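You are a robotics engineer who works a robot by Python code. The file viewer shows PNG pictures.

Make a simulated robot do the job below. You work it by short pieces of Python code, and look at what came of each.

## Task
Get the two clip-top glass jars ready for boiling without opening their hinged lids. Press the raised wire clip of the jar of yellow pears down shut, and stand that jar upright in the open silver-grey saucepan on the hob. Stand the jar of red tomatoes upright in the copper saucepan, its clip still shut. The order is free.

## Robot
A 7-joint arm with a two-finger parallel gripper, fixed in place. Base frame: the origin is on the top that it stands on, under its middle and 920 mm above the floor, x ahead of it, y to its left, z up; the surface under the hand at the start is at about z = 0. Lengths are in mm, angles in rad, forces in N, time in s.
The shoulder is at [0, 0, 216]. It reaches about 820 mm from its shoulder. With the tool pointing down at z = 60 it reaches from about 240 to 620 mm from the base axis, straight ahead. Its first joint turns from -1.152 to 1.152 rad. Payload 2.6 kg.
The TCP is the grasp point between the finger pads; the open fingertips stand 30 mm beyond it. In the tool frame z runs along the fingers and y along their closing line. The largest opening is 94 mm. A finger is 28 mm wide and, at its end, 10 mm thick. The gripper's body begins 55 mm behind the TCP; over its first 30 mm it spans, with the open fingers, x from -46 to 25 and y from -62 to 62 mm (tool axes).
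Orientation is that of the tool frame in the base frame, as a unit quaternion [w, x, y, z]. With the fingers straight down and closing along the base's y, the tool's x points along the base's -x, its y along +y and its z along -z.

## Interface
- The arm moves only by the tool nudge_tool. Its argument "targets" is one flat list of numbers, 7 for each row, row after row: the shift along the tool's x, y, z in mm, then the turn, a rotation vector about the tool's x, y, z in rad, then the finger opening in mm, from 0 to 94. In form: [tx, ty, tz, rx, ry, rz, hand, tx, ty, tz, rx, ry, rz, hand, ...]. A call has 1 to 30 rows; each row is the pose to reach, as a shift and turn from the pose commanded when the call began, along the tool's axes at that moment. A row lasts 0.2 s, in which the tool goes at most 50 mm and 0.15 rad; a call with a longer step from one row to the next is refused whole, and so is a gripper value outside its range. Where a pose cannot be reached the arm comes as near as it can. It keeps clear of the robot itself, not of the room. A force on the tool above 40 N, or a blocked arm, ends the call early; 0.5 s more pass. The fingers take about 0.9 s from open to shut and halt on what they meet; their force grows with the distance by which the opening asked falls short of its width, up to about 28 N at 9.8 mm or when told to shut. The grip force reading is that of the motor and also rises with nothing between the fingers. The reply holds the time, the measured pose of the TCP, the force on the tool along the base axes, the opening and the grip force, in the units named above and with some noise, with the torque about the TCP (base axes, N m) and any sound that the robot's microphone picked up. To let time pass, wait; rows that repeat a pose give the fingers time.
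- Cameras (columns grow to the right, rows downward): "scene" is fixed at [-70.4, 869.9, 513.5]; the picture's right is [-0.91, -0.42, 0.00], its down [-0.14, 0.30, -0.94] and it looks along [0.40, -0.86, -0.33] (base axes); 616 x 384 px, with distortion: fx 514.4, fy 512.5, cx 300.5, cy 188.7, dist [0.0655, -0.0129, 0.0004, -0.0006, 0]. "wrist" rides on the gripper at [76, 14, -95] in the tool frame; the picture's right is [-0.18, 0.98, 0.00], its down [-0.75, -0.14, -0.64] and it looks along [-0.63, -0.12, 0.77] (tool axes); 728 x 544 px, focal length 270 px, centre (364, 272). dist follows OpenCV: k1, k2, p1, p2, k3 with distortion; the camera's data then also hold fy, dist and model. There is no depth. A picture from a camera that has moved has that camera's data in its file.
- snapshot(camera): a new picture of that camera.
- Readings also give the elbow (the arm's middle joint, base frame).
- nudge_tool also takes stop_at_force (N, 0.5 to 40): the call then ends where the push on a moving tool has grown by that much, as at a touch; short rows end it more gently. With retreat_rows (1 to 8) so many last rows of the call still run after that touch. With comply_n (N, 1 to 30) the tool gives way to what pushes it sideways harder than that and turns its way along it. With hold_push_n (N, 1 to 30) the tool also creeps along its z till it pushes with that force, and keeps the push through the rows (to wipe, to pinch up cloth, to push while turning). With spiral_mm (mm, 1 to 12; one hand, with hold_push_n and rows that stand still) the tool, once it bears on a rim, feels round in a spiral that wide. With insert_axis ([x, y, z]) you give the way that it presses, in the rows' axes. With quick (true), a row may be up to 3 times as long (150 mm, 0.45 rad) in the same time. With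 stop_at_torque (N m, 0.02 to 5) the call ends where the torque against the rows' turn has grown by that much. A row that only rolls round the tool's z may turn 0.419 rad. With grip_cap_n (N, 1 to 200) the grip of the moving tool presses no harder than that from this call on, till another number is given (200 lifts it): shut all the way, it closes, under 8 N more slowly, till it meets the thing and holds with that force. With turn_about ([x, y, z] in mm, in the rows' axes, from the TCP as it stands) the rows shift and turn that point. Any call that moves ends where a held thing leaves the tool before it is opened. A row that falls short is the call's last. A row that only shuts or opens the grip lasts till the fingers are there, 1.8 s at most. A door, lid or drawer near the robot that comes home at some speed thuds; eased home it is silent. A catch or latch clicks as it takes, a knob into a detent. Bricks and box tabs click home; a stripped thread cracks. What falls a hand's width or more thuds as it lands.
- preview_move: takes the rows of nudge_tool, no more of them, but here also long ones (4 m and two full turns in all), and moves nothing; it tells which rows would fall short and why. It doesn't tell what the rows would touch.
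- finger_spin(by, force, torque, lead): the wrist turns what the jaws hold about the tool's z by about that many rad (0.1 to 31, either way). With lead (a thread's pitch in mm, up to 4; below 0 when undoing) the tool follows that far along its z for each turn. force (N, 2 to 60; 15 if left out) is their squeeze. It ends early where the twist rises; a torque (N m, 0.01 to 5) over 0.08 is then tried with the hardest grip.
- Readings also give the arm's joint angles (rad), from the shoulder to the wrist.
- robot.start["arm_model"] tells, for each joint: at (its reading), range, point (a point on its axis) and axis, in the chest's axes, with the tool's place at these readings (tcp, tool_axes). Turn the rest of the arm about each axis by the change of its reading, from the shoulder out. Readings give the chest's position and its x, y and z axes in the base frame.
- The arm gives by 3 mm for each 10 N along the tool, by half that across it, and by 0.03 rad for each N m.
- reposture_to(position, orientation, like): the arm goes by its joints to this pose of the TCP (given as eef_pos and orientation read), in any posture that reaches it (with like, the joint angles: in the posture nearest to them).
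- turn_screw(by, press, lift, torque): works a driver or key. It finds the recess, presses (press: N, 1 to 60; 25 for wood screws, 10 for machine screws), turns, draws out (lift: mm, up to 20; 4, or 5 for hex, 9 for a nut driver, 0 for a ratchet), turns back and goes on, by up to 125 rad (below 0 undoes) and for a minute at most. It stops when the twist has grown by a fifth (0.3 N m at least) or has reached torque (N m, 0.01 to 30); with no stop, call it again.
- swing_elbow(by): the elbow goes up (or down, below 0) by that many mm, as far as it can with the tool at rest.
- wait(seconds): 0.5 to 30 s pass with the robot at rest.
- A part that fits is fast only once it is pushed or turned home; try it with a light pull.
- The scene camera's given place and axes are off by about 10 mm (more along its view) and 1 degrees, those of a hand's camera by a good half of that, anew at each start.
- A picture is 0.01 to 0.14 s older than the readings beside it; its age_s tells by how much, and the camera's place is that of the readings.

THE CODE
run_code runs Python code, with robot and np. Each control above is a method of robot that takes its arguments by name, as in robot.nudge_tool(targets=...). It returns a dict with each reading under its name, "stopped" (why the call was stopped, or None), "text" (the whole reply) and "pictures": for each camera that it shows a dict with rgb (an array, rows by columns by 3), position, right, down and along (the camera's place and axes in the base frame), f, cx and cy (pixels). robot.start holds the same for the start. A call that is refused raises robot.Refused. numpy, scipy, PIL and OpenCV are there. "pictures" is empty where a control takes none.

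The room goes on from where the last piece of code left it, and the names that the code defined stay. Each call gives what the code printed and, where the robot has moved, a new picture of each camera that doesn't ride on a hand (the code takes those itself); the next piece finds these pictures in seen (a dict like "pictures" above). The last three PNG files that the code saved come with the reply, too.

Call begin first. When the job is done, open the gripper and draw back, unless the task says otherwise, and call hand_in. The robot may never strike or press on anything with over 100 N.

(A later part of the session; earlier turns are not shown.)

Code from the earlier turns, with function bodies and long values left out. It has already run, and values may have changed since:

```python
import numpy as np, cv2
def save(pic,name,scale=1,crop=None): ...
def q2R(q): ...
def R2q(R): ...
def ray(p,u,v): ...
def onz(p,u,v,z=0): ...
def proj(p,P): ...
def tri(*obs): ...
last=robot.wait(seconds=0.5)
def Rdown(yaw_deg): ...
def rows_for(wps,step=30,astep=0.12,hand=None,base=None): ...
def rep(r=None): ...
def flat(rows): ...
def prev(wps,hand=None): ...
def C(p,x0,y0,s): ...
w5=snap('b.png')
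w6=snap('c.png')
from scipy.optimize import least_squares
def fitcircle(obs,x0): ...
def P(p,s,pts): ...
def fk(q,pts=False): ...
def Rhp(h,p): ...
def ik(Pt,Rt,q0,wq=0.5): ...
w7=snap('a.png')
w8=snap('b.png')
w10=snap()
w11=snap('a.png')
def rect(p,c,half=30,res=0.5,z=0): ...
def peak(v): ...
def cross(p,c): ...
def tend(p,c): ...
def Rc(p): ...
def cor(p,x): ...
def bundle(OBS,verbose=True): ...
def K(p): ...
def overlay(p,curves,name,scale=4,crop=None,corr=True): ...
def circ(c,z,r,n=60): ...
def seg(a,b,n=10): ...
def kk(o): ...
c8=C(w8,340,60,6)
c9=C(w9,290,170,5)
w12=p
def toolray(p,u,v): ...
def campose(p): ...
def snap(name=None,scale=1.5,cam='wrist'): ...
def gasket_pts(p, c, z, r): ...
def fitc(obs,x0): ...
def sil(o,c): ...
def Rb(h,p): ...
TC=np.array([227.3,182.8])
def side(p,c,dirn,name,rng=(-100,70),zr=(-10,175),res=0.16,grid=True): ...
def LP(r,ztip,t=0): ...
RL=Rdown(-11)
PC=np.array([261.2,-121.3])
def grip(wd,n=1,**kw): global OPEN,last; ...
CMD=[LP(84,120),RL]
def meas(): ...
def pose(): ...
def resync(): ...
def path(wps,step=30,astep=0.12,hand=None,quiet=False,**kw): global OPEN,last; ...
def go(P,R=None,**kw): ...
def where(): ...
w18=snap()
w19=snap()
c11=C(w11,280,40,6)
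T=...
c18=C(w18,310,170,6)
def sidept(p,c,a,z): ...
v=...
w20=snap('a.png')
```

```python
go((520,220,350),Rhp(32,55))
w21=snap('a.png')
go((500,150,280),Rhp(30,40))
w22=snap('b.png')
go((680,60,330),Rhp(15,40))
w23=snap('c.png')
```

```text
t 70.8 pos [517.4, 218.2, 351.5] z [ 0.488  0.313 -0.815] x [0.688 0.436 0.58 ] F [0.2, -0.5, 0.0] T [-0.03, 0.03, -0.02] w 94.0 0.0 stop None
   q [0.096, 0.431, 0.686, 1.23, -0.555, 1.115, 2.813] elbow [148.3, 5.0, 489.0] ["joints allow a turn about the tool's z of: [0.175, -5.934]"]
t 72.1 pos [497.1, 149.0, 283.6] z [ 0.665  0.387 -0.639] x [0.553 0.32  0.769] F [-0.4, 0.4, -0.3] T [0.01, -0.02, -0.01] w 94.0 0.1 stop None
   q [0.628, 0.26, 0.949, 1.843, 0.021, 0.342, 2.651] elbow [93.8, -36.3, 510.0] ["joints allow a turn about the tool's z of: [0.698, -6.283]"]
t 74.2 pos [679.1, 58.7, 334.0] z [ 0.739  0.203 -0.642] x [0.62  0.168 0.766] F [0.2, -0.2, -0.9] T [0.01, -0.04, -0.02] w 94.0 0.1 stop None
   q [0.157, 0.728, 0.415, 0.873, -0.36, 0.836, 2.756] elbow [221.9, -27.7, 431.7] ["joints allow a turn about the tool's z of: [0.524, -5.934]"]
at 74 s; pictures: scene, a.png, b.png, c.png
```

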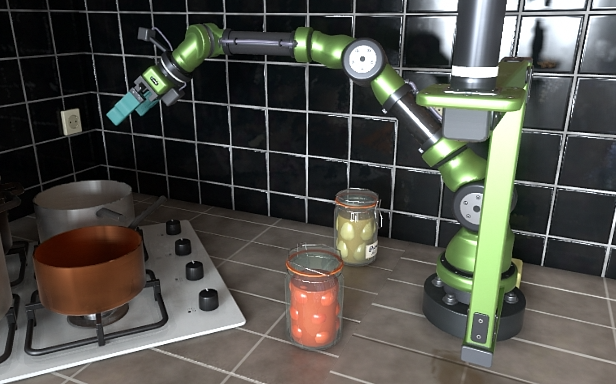

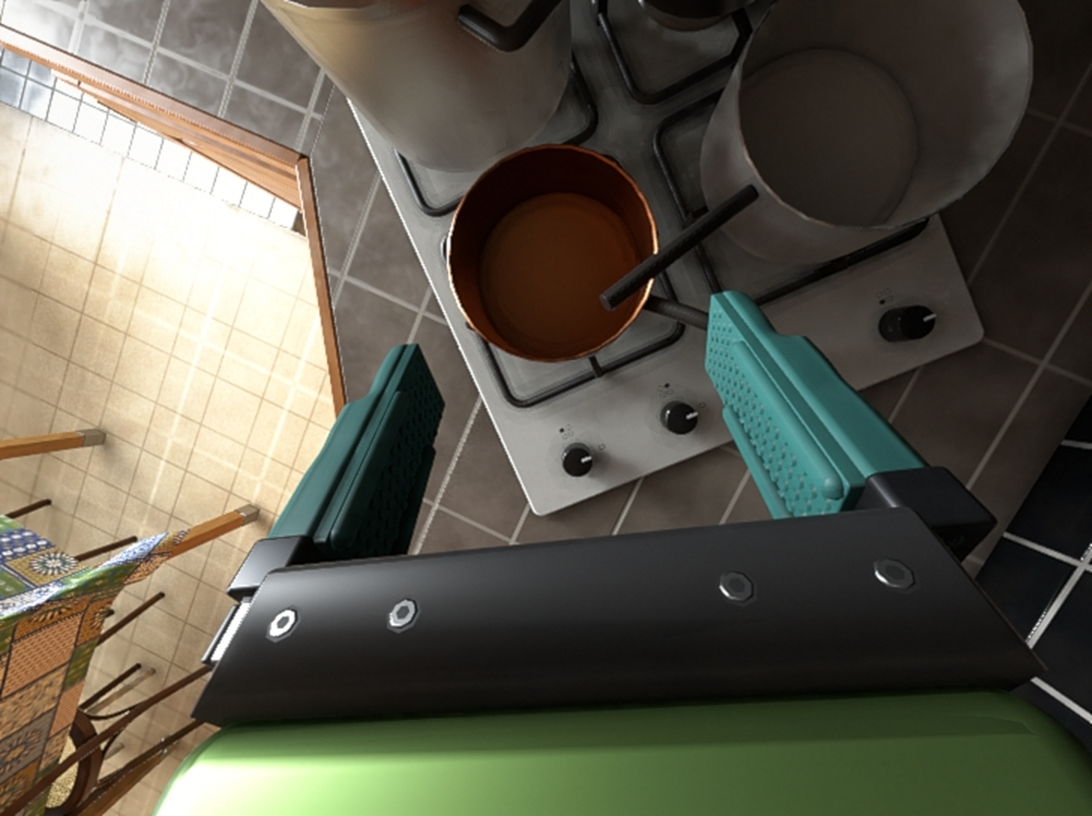

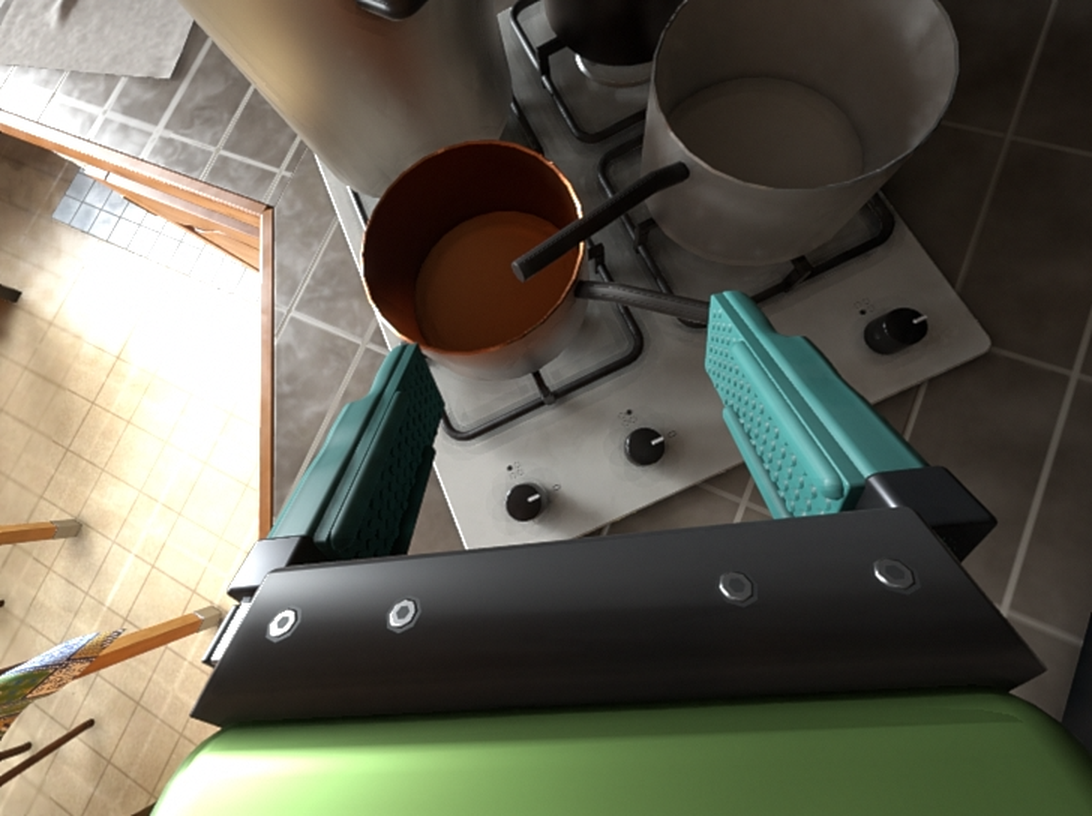

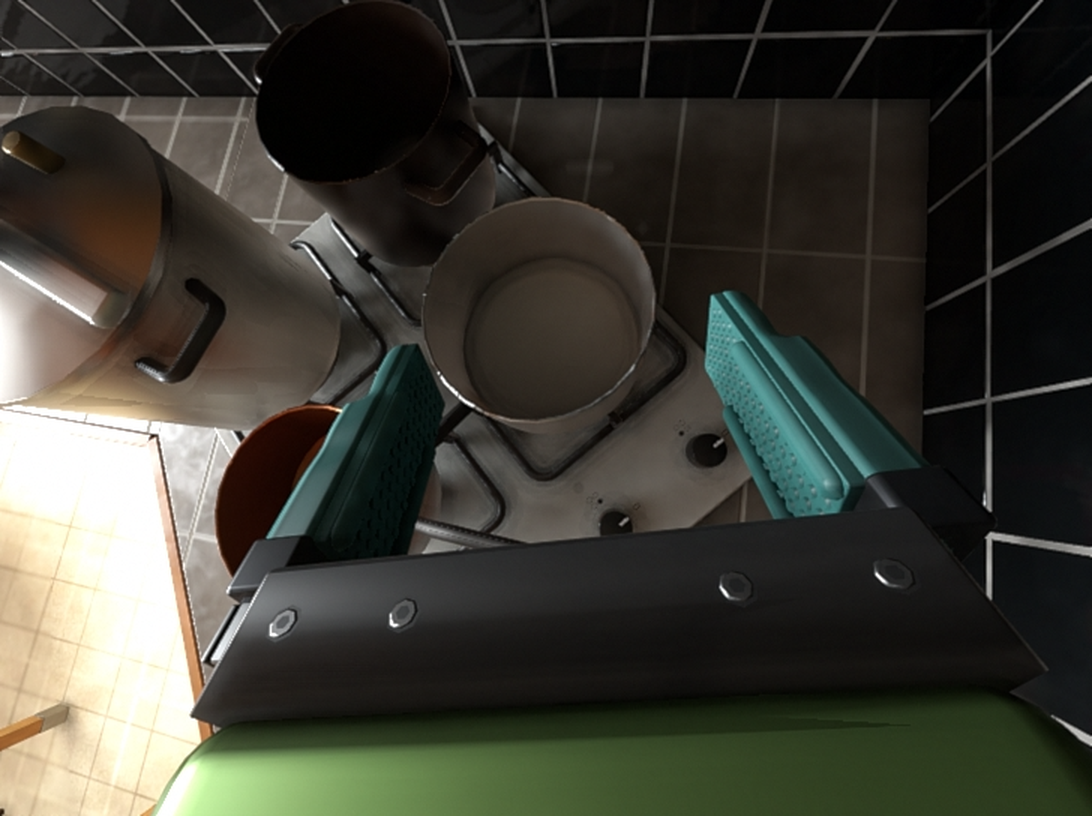

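```python
def PP(p,pts): return kk(P(p,1.5,pts))
cop=PP(w20,[(440,273),(346,365),(527,345),(522,410),(460,460),(385,292)])+PP(w21,[(556,145),(448,255),(657,240),(545,361),(620,335),(480,178),(475,325),(630,178)])+PP(w22,[(490,141),(363,260),(583,225),(470,354),(555,310),(395,180),(555,168),(390,325)])+PP(w5,[(1040,165),(1000,250),(860,331),(789,280),(830,185),(920,117)])
print('copper rim',fitc(cop,[600,297,130,90]))
sl=PP(w20,[(690,58),(803,170),(558,190),(670,298),(600,93),(775,245),(770,93)])+PP(w21,[(1031,55),(739,100),(865,227),(985,170),(770,193)])+PP(w22,[(958,60),(653,75),(790,189),(910,153),(700,160)])+PP(w23,[(550,198),(654,295),(424,310),(530,421),(620,380),(455,238),(620,222),(460,400)])
print('silver rim',fitc(sl,[796,124,137,96]))
print('copper floor',fitc(PP(w21,[(560,192),(481,268),(637,255),(505,215),(610,210)])+PP(w22,[(510,211),(416,295),(445,238),(555,225)])+PP(w20,[(465,299),(425,312),(505,322)])+PP(w5,[(948,155),(925,220),(875,270)]),[600,297,50,80]))
print('silver floor',fitc(PP(w20,[(660,137),(752,215),(572,215),(600,163),(725,163)])+PP(w21,[(820,49),(917,140),(760,68),(885,75)])+PP(w22,[(765,77),(862,150),(690,97),(830,95)])+PP(w23,[(555,257),(640,330),(465,340),(495,282),(615,280)]),[796,124,50,90]))
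print('silver handle end',tri(*(PP(w20,[(484,407)])+PP(w21,[(607,302)])+PP(w22,[(519,271)])+PP(w5,[(848,252)])+PP(w6,[(802,249)]))))
print('silver handle root',tri(*(PP(w20,[(595,284)])+PP(w21,[(751,192)])+PP(w22,[(683,170)]))))
print('copper handle end',tri(*(PP(w20,[(659,419)])+PP(w5,[(660,326)])+PP(w6,[(619,316)]))))
print('copper handle root',tri(*(PP(w20,[(530,391)])+PP(w21,[(648,302)])+PP(w22,[(582,289)]))))
print('pot handle',tri(*(PP(w20,[(378,152)])+PP(w23,[(218,308)]))),tri(*(PP(w20,[(337,223)])+PP(w23,[(172,377)])+PP(w21,[(508,43)]))))
print('pot lid',fitc(PP(w20,[(325,40),(320,110),(270,195),(150,237),(60,195),(22,90)])+PP(w23,[(160,170),(160,250),(110,340),(30,398),(90,108)]),[800,450,300,110]))
```

```text
copper rim (array([600.13 , 284.21 , 137.624,  83.554]), np.float64(0.9014466779591661), 28)
silver rim (array([786.769, 117.597, 147.546,  93.368]), np.float64(1.0632107556400814), 25)
copper floor (array([602.257, 285.6  ,  56.753,  79.094]), np.float64(2.255200294729627), 15)
silver floor (array([787.625, 117.207,  56.111,  90.077]), np.float64(1.0823323919149381), 18)
silver handle end (array([579.228, 226.658, 169.604]), [1.9, 0.5, 0.8, 0.5, 1.2])
silver handle root (array([699.2  , 162.258, 136.485]), [1.0, 1.3, 0.8])
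copper handle end (array([599.347,  90.882, 158.434]), [0.6, 1.1, 1.7])
copper handle root (array([599.529, 197.696, 124.505]), [1.4, 0.3, 1.3])
pot handle (array([733.879, 316.409, 223.264]), [0.4, 0.4]) (array([683.188, 338.447, 221.281]), [1.3, 1.3, 1.0])
pot lid (array([755.976, 455.898, 245.882, 111.199]), np.float64(1.3782568590594553), 11)
at 74 s; pictures: none, as the robot has not moved
```

```python
def hv(h): return np.array([np.cos(np.radians(h)),np.sin(np.radians(h)),0])
HT=137.4;PT_=45;AH=12;ZG=153
def G(c,h,zb=0,ah=None,zg=None): return np.r_[c,zb+(zg or ZG)]-(AH if ah is None else ah)*hv(h)
gT=G(TC,HT);RT=Rhp(HT,PT_)
CT=np.array([604.,297.])
q=np.array(last['joint angles'])
for P_,R_ in [((450,60,340),Rhp(40,55)),((340,90,300),Rhp(90,50)),(gT-70*RT[:,2]+[0,0,40],RT),(gT-70*RT[:,2],RT),(gT,RT),(gT+[0,0,100],RT),(G((380,220),80,150),Rhp(80,45)),(G((500,290),38,170),Rhp(38,45)),(G(CT,32,170),Rhp(32,45)),(G(CT,32,56),Rhp(32,45))]:
    q,e=ik(np.array(P_,float),R_,q,wq=2);print(np.round(P_),q,round(e,1),fk(q,True)[2][[3,5]].round().tolist())
prev([((450,60,340),Rhp(40,55)),((340,90,300),Rhp(90,50)),(gT-70*RT[:,2]+[0,0,40],RT),(gT-70*RT[:,2],RT),(gT,RT),(gT+[0,0,100],RT),(G((380,220),80,150),Rhp(80,45)),(G((500,290),38,170),Rhp(38,45)),(G(CT,32,170),Rhp(32,45)),(G(CT,32,56),Rhp(32,45))])
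```

```text
[450  60 340] [0.388 0.085 0.375 1.642 0.118 1.155 1.945] 0.1 [[51.0, -10.0, 523.0], [362.0, -14.0, 504.0]]
[340  90 300] [0.473 0.041 0.37  1.854 0.191 1.662 0.787] 0.0 [[39.0, -8.0, 525.0], [340.0, -39.0, 453.0]]
[273. 141. 242.] [ 0.389  0.262  0.588  1.86  -0.133  1.897  0.225] 0.0 [[100.0, -24.0, 509.0], [377.0, 45.0, 384.0]]
[273. 141. 202.] [ 0.364  0.328  0.566  1.922 -0.085  1.741  0.254] 0.0 [[119.0, -29.0, 502.0], [377.0, 45.0, 344.0]]
[236. 175. 153.] [0.278 0.352 0.576 2.094 0.087 1.455 0.343] 0.0 [[128.0, -20.0, 499.0], [340.0, 79.0, 294.0]]
[236. 175. 253.] [ 0.33   0.144  0.603  1.956 -0.02   1.86   0.278] 0.0 [[68.0, -6.0, 520.0], [340.0, 79.0, 394.0]]
[378. 208. 303.] [0.278 0.114 0.506 1.81  0.451 1.221 1.277] 0.0 [[60.0, -3.0, 521.0], [353.0, 69.0, 444.0]]
[491. 283. 323.] [-0.38   0.301  0.12   1.489 -0.005  0.679  2.68 ] 0.1 [[108.0, 47.0, 504.0], [379.0, 195.0, 464.0]]
[594. 291. 323.] [-0.415  0.652  0.021  0.949 -0.118  0.89   2.725] 0.0 [[192.0, 86.0, 446.0], [474.0, 216.0, 464.0]]
[594. 291. 209.] [-0.381  0.703  0.075  1.234 -0.006  0.498  2.786] 0.0 [[204.0, 85.0, 435.0], [474.0, 216.0, 350.0]]
21 every row is in reach
at 74 s; pictures: scene
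```

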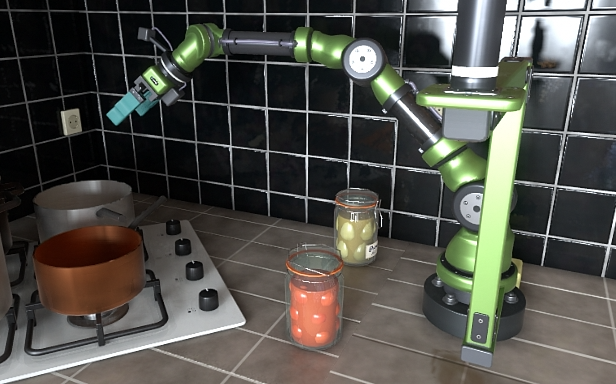

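```python
path([((450,60,340),Rhp(40,55)),((340,90,300),Rhp(90,50))],quiet=True)
path([(gT-70*RT[:,2]+[0,0,30],RT),(gT-55*RT[:,2],RT)])
def ringfit(p,c,z=136,r=45.6):
    c=np.array(c,float)
    for it in range(3):
        ob=gasket_pts(p,c,z,r);X=np.array([onz(*o,z)[:2] for o in ob])
        s=least_squares(lambda x:np.linalg.norm(X-x[:2],axis=1)-x[2],np.r_[c,r],loss='soft_l1',f_scale=.4);c=s.x[:2]
    t=p['Rt'].T@(np.r_[c,z]-p['tcp'])
    print('ring',s.x,len(ob),'sd',np.std(s.fun).round(2),'in tool',t,'tcp',p['tcp'],'cmd',CMD[0]);return c,t
robot.wait(seconds=0.5)
w24=snap('a.png');c,t=ringfit(w24,TC)
overlay(w24,[circ(c,136,45.6)],'b.png',4,(250,90,500,330))
```

```text
t 80.0 pos [264.9, 146.6, 192.8] z [-0.521  0.481 -0.705] x [-0.523  0.473  0.709] F [0.1, 0.7, -0.1] T [-0.01, -0.03, 0.02] w 94.0 0.0 stop None
   q [0.628, 0.417, 0.916, 1.969, -0.129, 1.609, 0.419] elbow [128.6, -64.7, 494.7] ["joints allow a turn about the tool's z of: [2.793, -4.363]"]
ring [229.046 181.766  45.572] 67 sd 1.03 in tool [-4.32   1.228 76.114] tcp [265.411 146.338 192.885] cmd [264.761 148.353 191.891]
at 80 s; pictures: scene, a.png, b.png
```

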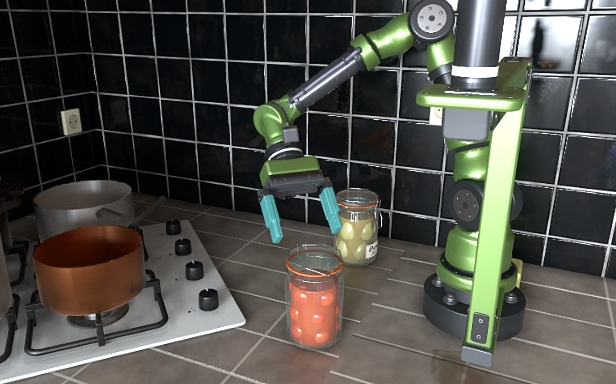

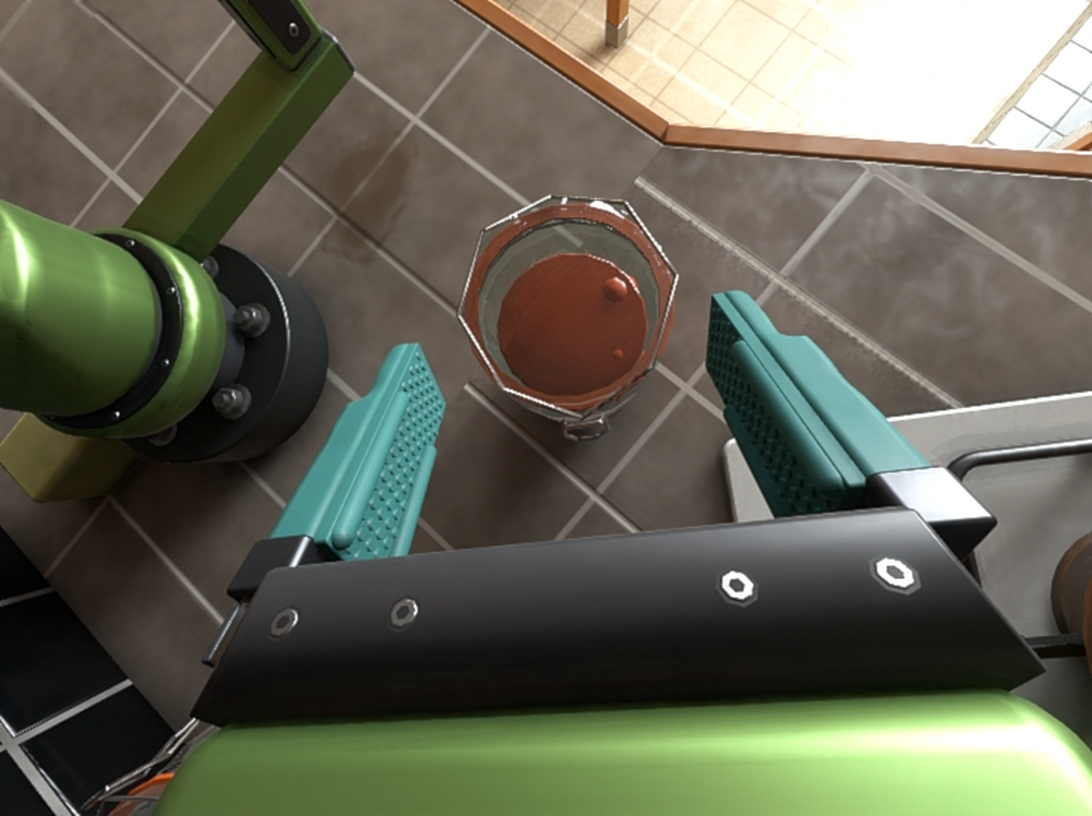

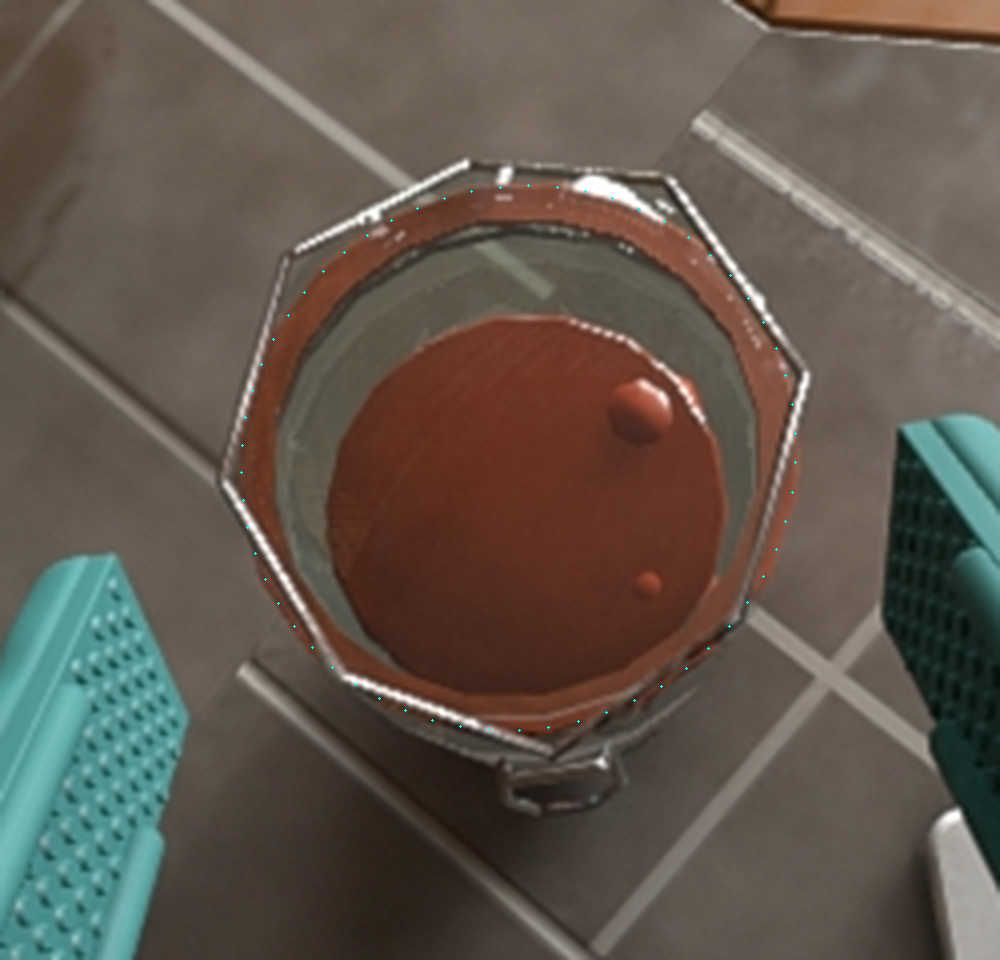

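```python
def tmove(d,**kw): return go(CMD[0]+CMD[1]@np.array(d,float),CMD[1],**kw)
tmove((-0.8,1.2,25),step=8,stop_at_force=3)
robot.wait(seconds=0.5)
w25=snap();c,t=ringfit(w25,c)
if not last['stopped']:
    tmove((t[0]+3.5,t[1],t[2]-20.5),step=5,stop_at_force=3)
    robot.wait(seconds=0.5)
w26=snap('a.png');c,t=ringfit(w26,c)
```

```text
t 82.0 pos [251.8, 159.0, 174.4] z [-0.518  0.482 -0.706] x [-0.523  0.474  0.708] F [-1.2, -0.8, 0.6] T [-0.01, -0.01, 0.04] w 94.0 0.1 stop None
   q [0.592, 0.426, 0.908, 2.028, -0.073, 1.506, 0.454] elbow [129.9, -59.6, 489.4] ["joints allow a turn about the tool's z of: [2.793, -4.363]"]
ring [227.438 183.317  45.306] 69 sd 0.92 in tool [-3.627  0.117 52.144] tcp [252.414 159.827 175.454] cmd [252.977 160.819 173.648]
t 84.4 pos [236.6, 174.6, 152.2] z [-0.518  0.482 -0.706] x [-0.523  0.474  0.708] F [-0.6, -0.7, 0.0] T [-0.03, -0.01, -0.02] w 94.0 0.0 stop None
   q [0.541, 0.443, 0.899, 2.1, -0.005, 1.374, 0.496] elbow [138.8, -58.3, 489.7] ["joints allow a turn about the tool's z of: [2.793, -4.538]"]
ring [229.065 182.189  45.78 ] 65 sd 1.37 in tool [-4.396 -0.102 20.436] tcp [237.403 174.528 153.572] cmd [236.651 175.991 151.182]
at 85 s; pictures: scene, a.png
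```

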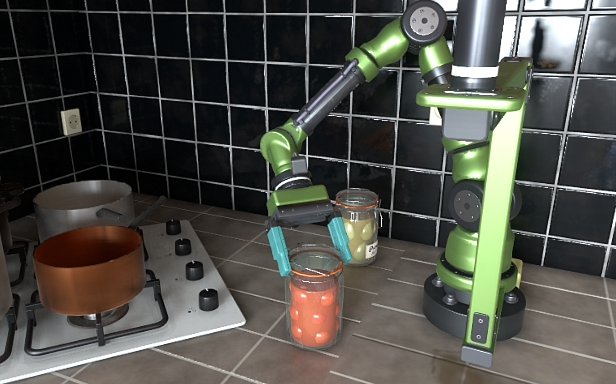

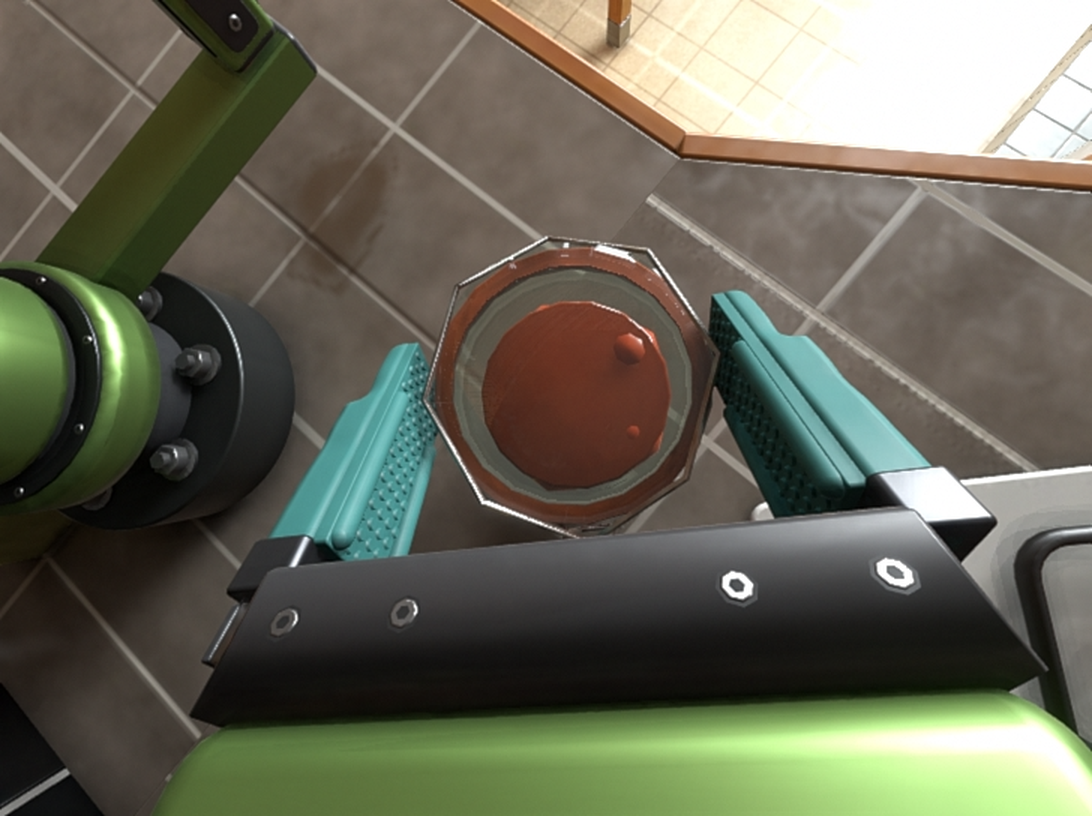

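```python
grip(0,3)
w27=snap();ringfit(w27,c)
go(CMD[0]+[0,0,12],step=3)
last=robot.wait(seconds=1);rep()
w28=snap('a.png');ringfit(w28,c,z=136+w28['tcp'][2]-w27['tcp'][2])
s=snap(cam='scene');save(s,'b.png',5,(250,190,380,365))
```

```text
t 86.0 pos [236.8, 174.4, 152.3] z [-0.518  0.482 -0.706] x [-0.523  0.474  0.708] F [-0.5, -0.5, 0.4] T [0.02, 0.02, -0.04] w 87.4 27.9 stop None
   q [0.541, 0.443, 0.899, 2.1, -0.007, 1.375, 0.496] elbow [139.9, -57.6, 488.4] ['mean force: [0.03, 0.23, 0.17]', "joints allow a turn about the tool's z of: [2.793, -4.538]"]
ring [229.121 182.464  45.718] 63 sd 1.05 in tool [-4.345 -0.017 20.497] tcp [237.466 174.693 153.577] cmd [236.651 175.991 151.182]
t 87.2 pos [235.2, 174.1, 164.9] z [-0.516  0.48  -0.71 ] x [-0.525  0.477  0.704] F [0.2, 0.4, -10.8] T [-0.09, -0.08, 0.01] w 87.4 27.4 stop None
   q [0.559, 0.407, 0.913, 2.091, -0.005, 1.421, 0.483] elbow [127.2, -55.9, 495.2] ["joints allow a turn about the tool's z of: [2.793, -4.538]"]
t 88.2 pos [235.1, 174.2, 164.7] z [-0.516  0.48  -0.71 ] x [-0.526  0.476  0.705] F [-0.1, 0.6, -9.8] T [-0.09, -0.08, 0.01] w 87.4 27.6 stop None
   q [0.559, 0.407, 0.913, 2.091, -0.005, 1.419, 0.483] elbow [127.2, -55.9, 495.2] ['mean force: [0.09, 0.34, -10.6]']
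ring [227.092 183.13   45.68 ] 63 sd 1.12 in tool [-4.348 -0.026 20.449] tcp [235.396 175.439 164.161] cmd [236.651 175.991 163.182]
at 88 s; pictures: scene, a.png, b.png
```

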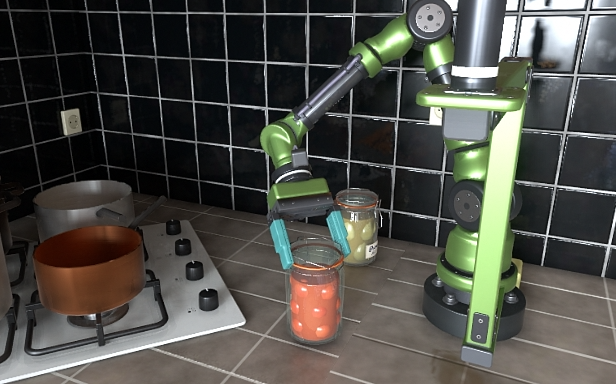

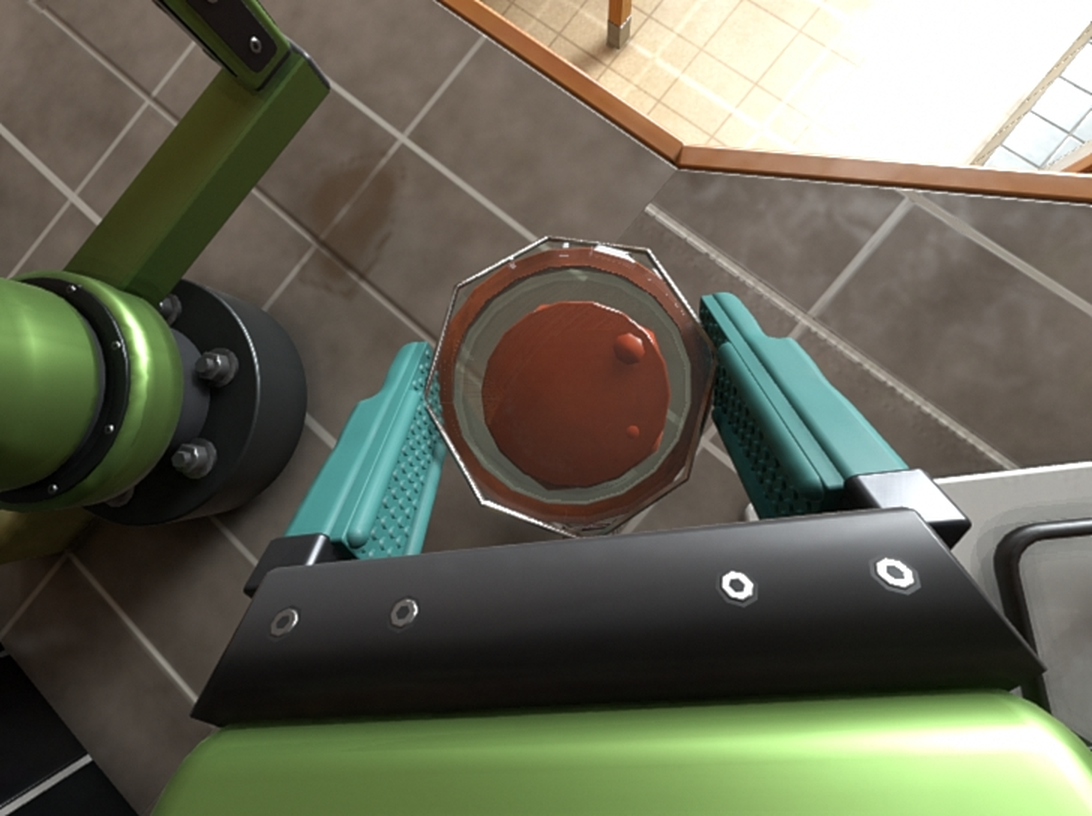

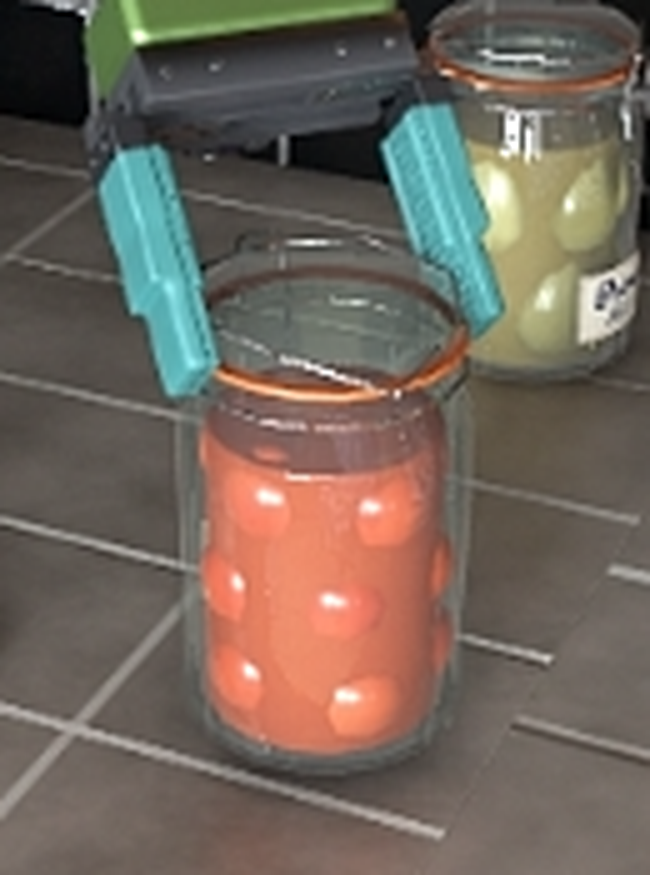

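```python
AH=11.4
path([(G(TC,HT,60),RT),(G((290,190),110,100),Rhp(110,45))],step=12,astep=0.06,quiet=True)
p=snap();ringfit(p,(p['tcp']+p['Rt']@[-4.3,0,20.5])[:2],z=p['tcp'][2]-17.6)
path([(G((380,220),70,150),Rhp(70,45)),(G((470,275),42,172),Rhp(42,45))],step=12,astep=0.06)
w29=snap('a.png');p=w29;ringfit(p,(p['tcp']+p['Rt']@[-4.3,0,20.5])[:2],z=p['tcp'][2]-17.6)
```

```text
ring [289.527 188.572  45.817] 66 sd 1.1 in tool [-4.398 -0.742 20.55 ] tcp [294.146 178.031 256.372] cmd [293.899 179.288 253.   ]
t 96.0 pos [460.6, 264.3, 326.8] z [ 0.524  0.478 -0.705] x [0.522 0.474 0.709] F [-0.1, -0.4, -10.5] T [-0.09, 0.06, 0.02] w 87.4 28.0 stop None
   q [0.108, 0.229, 0.658, 1.623, -0.093, 0.658, 2.669] elbow [94.1, 8.4, 514.6] ["joints allow a turn about the tool's z of: [0.349, -6.283]"]
ring [466.997 272.915  45.995] 32 sd 1.17 in tool [-4.577 -0.595 20.391] tcp [459.041 264.913 327.726] cmd [461.528 267.372 325.   ]
at 96 s; pictures: scene, a.png
```

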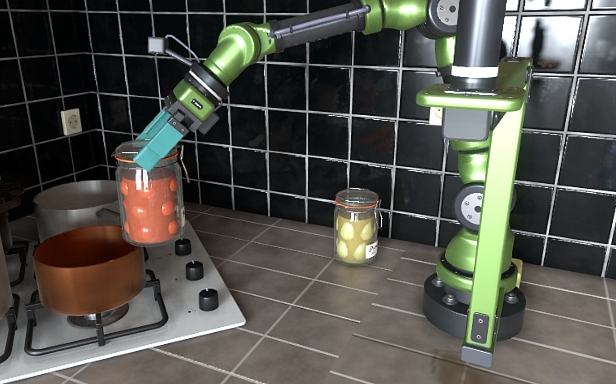

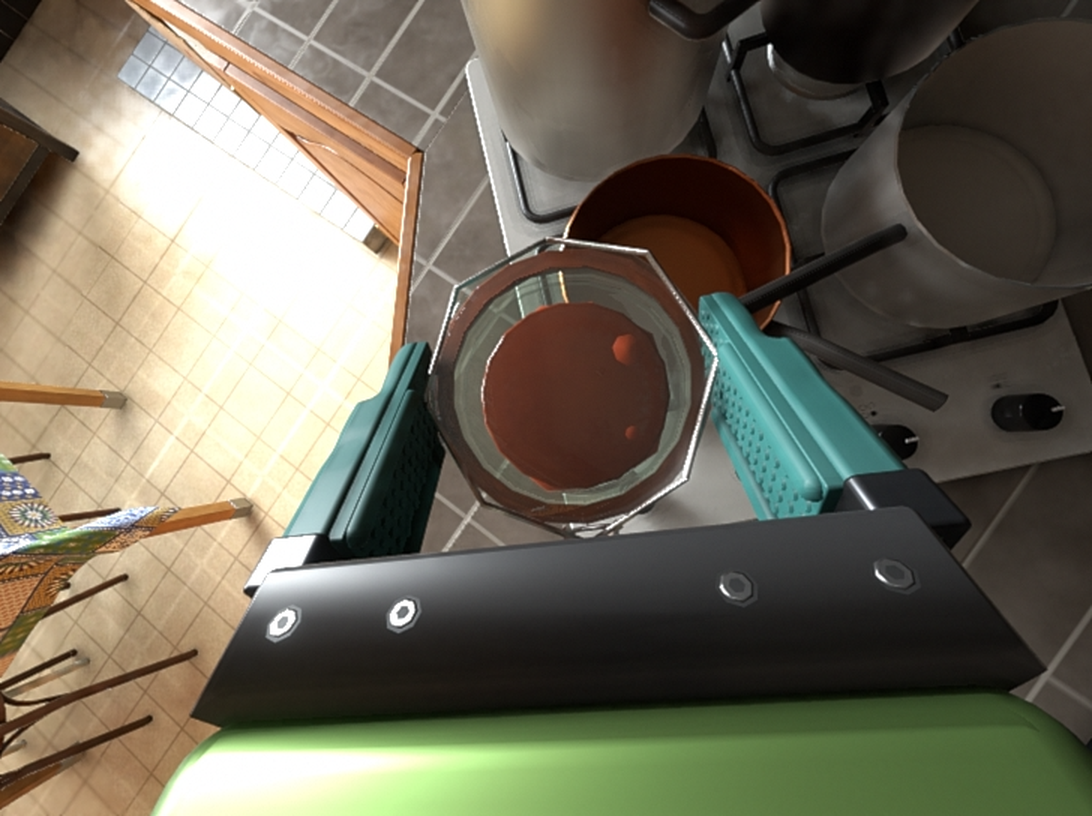

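```python
HC=34
path([(G((520,302),38,175),Rhp(38,45)),(G(CT+[2,2],HC,175),Rhp(HC,45))],step=10,astep=0.05)
robot.wait(seconds=0.5)
w30=snap();p=w30
def jarc(p,off=(-4.4,-0.4,20.5)): return p['tcp']+p['Rt']@np.array(off)
print('ring centre',jarc(p))
CC=np.array([600.5,284.5])
overlay(p,[circ(CC,137.6,83.5,90),circ(jarc(p)[:2],137,48),seg((579.2,226.7,169.6),(699,162,136.5),20)],'a.png',3,(200,100,600,400))
s=snap(cam='scene');save(s,'b.png',4,(0,100,230,350))
```

```text
t 100.1 pos [594.7, 291.5, 330.6] z [ 0.585  0.397 -0.707] x [0.583 0.4   0.707] F [0.7, 0.2, -12.1] T [-0.06, 0.07, -0.02] w 87.4 28.1 stop None
   q [-0.211, 0.691, 0.436, 0.906, -0.476, 0.941, 2.826] elbow [209.6, 56.6, 440.0] ["joints allow a turn about the tool's z of: [0.349, -5.934]"]
ring centre [603.508 297.531 314.746]
at 101 s; pictures: scene, a.png, b.png
```

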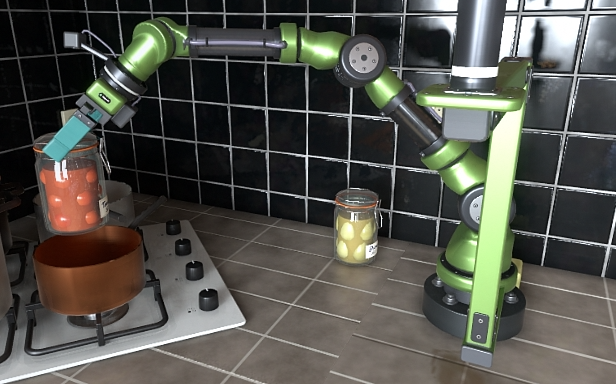

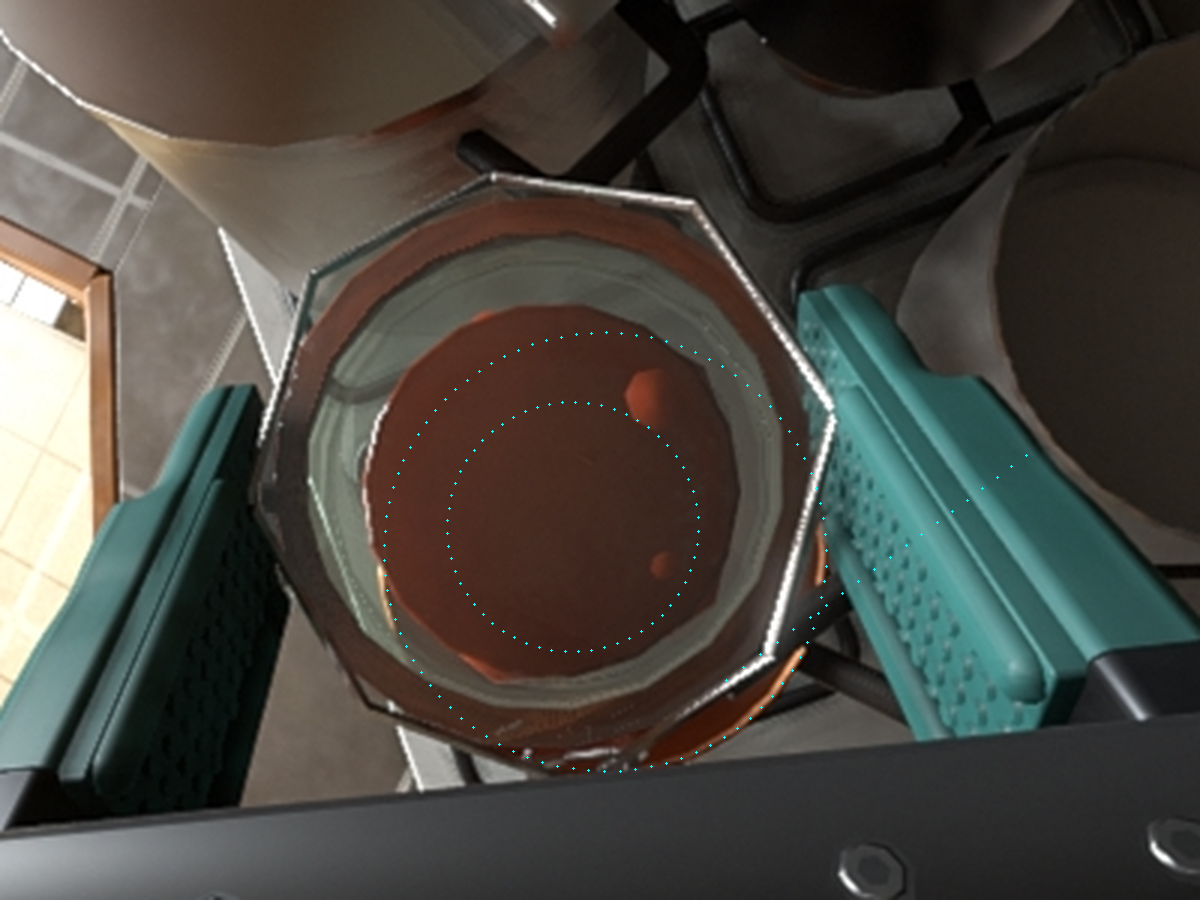

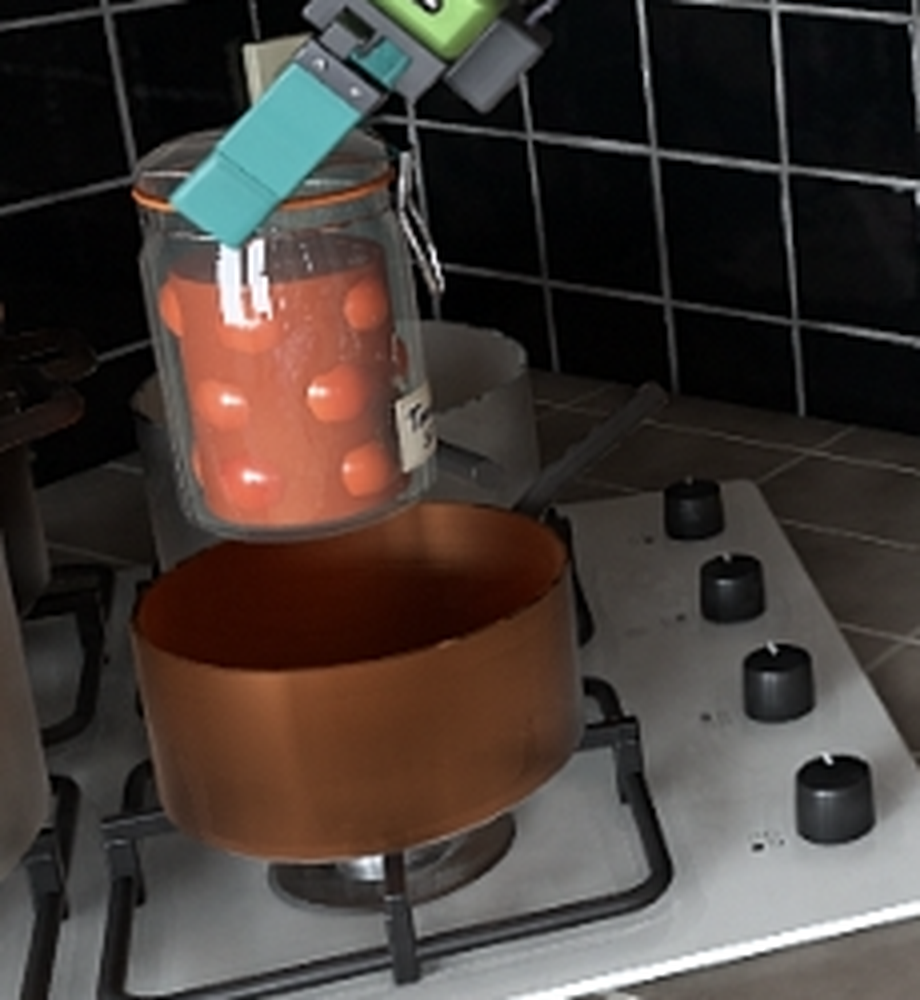

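```python
go(CMD[0]+[0,0,-105],step=10,stop_at_force=4)
p=snap();print('ring',jarc(p),'bottom',jarc(p)[2]-136)
if not last['stopped']:
    go(CMD[0]+[0,0,-28],step=1.5,stop_at_force=5)
    last=robot.wait(seconds=1);rep()
    p=snap();print('ring',jarc(p),'bottom',jarc(p)[2]-136)
save(p,'a.png',1.5)
s=snap(cam='scene');save(s,'b.png',4,(0,100,230,350))
```

```text
t 105.2 pos [596.1, 292.9, 227.0] z [ 0.587  0.395 -0.706] x [0.583 0.399 0.708] F [0.1, -0.1, -10.5] T [-0.11, 0.09, 0.0] w 87.4 28.0 stop None
   q [-0.257, 0.709, 0.283, 1.189, -0.237, 0.564, 2.864] elbow [212.2, 63.8, 434.0] ["joints allow a turn about the tool's z of: [0.873, -6.283]"]
ring [603.641 298.283 210.158] bottom 74.15841568017174
!! stopped/short
t 109.3 pos [595.6, 292.0, 204.4] z [ 0.588  0.395 -0.706] x [0.581 0.401 0.708] F [0.7, 0.1, -6.9] T [-0.14, 0.05, 0.02] w 87.4 27.9 stop stopped in row 18: the force on the tool changed by as much as was asked; the commanded pose now lies on the row's line, as far along as the tool got
   q [-0.342, 0.717, 0.131, 1.227, -0.019, 0.496, 2.742] elbow [210.6, 79.1, 432.5] ["joints allow a turn about the tool's z of: [0.873, -6.283]", "stopped in row 18: the force on the tool changed by as much as was asked; the commanded pose now lies on the row's line, as far along as the tool got"]
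t 111.3 pos [595.5, 292.2, 204.4] z [ 0.587  0.396 -0.706] x [0.581 0.4   0.708] F [0.9, -0.6, -7.6] T [-0.18, 0.04, -0.01] w 87.4 27.5 stop None
   q [-0.342, 0.717, 0.131, 1.225, -0.019, 0.497, 2.744] elbow [210.6, 79.1, 432.5] ['mean force: [0.32, -0.1, -7.41]']
ring [603.85  298.83  187.379] bottom 51.378652278691334
at 111 s; pictures: scene, a.png, b.png
```

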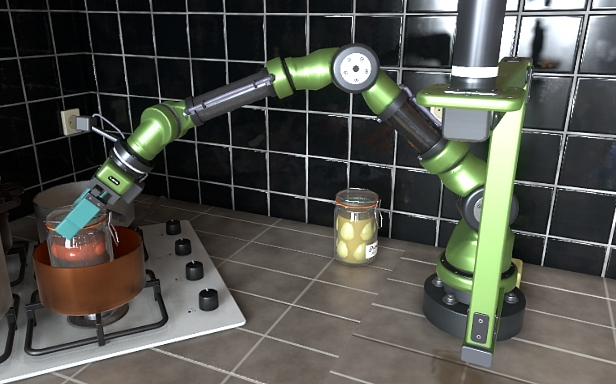

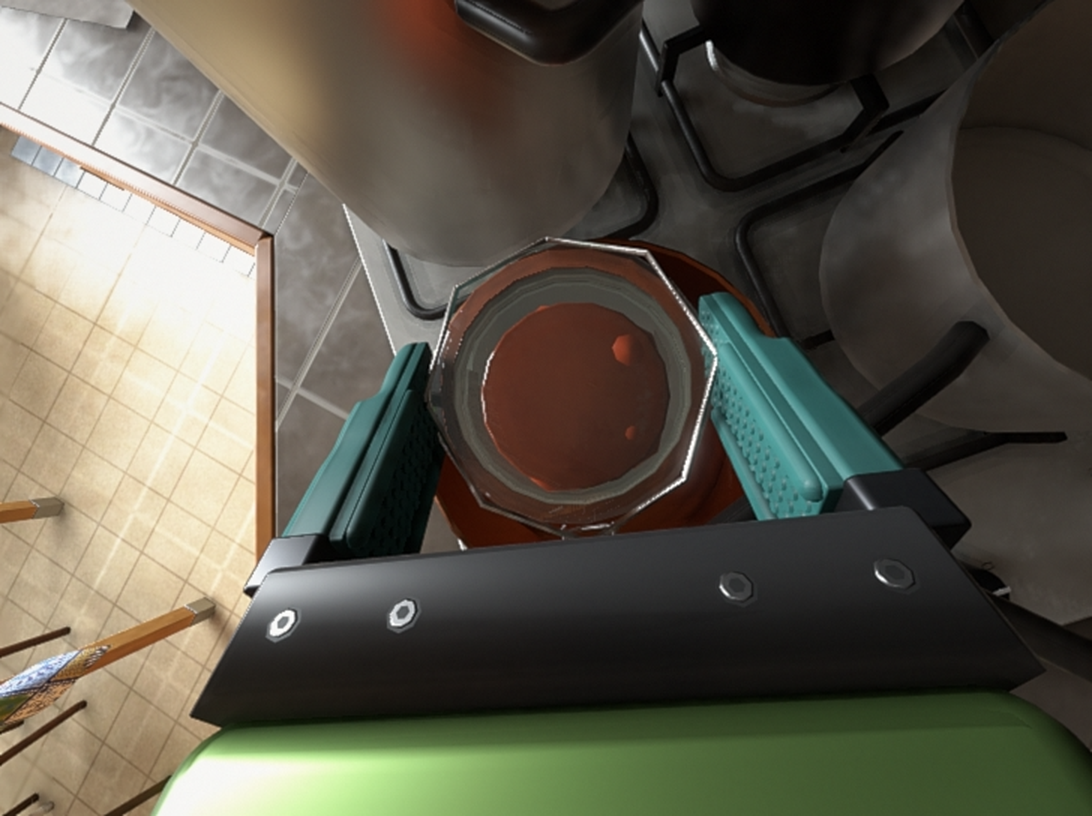

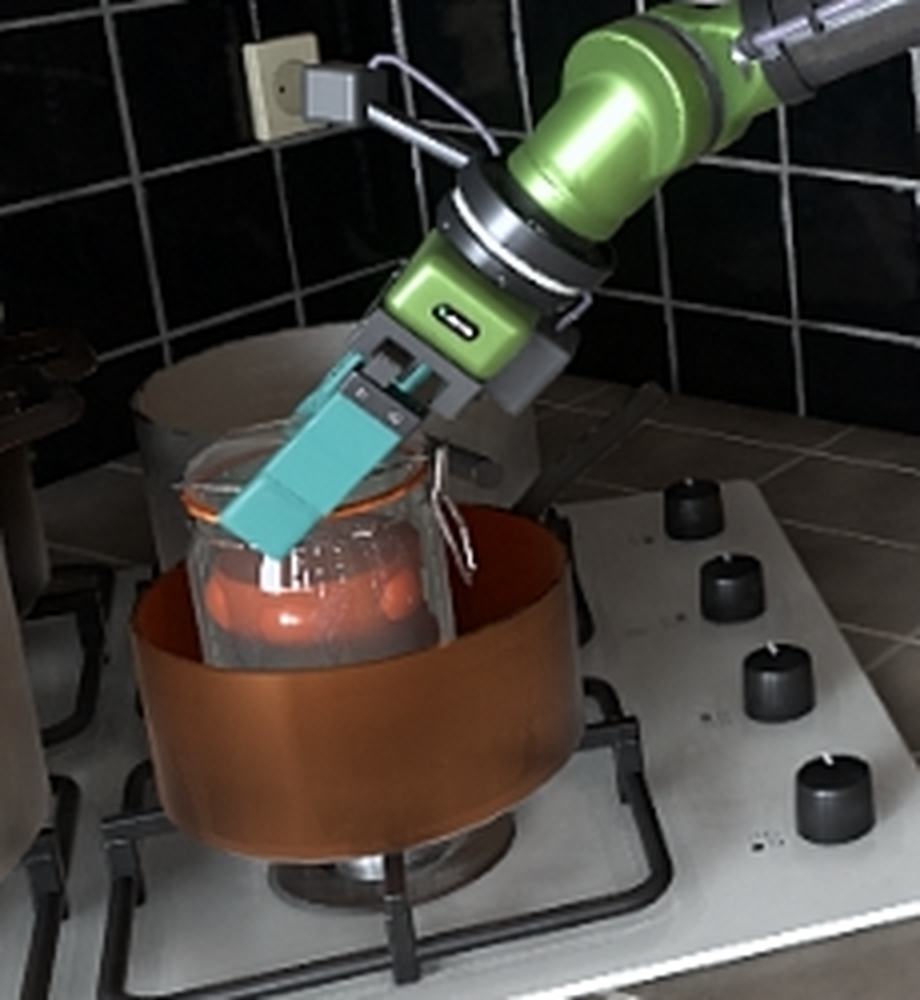

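```python
import re
def meanF():
    global last
    last=robot.wait(seconds=0.6);return np.array(last['mean force'] if 'mean force' in last else last['force'])
def settle():
    for i in range(6):
        f=meanF();print('F',f,last['torque'])
        if f[2]>-2: return True
        go(CMD[0]+[0,0,-0.7],quiet=True)
    return False
if settle():
    grip(94,3)
    w31=snap('a.png');ringfit(w31,jarc(w31)[:2],z=187.5)
```

```text
F [ 0.4   0.07 -7.2 ] [-0.21, 0.01, 0.01]
F [ 0.38  0.1  -7.58] [-0.21, 0.01, 0.02]
F [-0.56  1.02 -4.58] [-0.14, 0.06, 0.01]
F [-0.38  1.25 -4.12] [-0.11, 0.0, 0.0]
F [ 0.94  1.2  -1.61] [-0.1, -0.07, 0.02]
t 118.3 pos [593.2, 291.1, 203.2] z [ 0.587  0.401 -0.703] x [0.581 0.396 0.711] F [0.8, -1.0, -0.1] T [0.01, 0.0, 0.01] w 93.8 0.0 stop None
   q [-0.332, 0.712, 0.141, 1.239, -0.007, 0.487, 2.735] elbow [209.6, 76.2, 430.6] ['mean force: [0.17, -0.19, -0.69]', "joints allow a turn about the tool's z of: [0.873, -6.283]"]
ring [600.552 295.764  48.898] 32 sd 1.44 in tool [-6.144 -0.231 18.84 ] tcp [593.266 290.454 205.148] cmd [594.599 292.175 202.183]
at 118 s; pictures: scene, a.png
```

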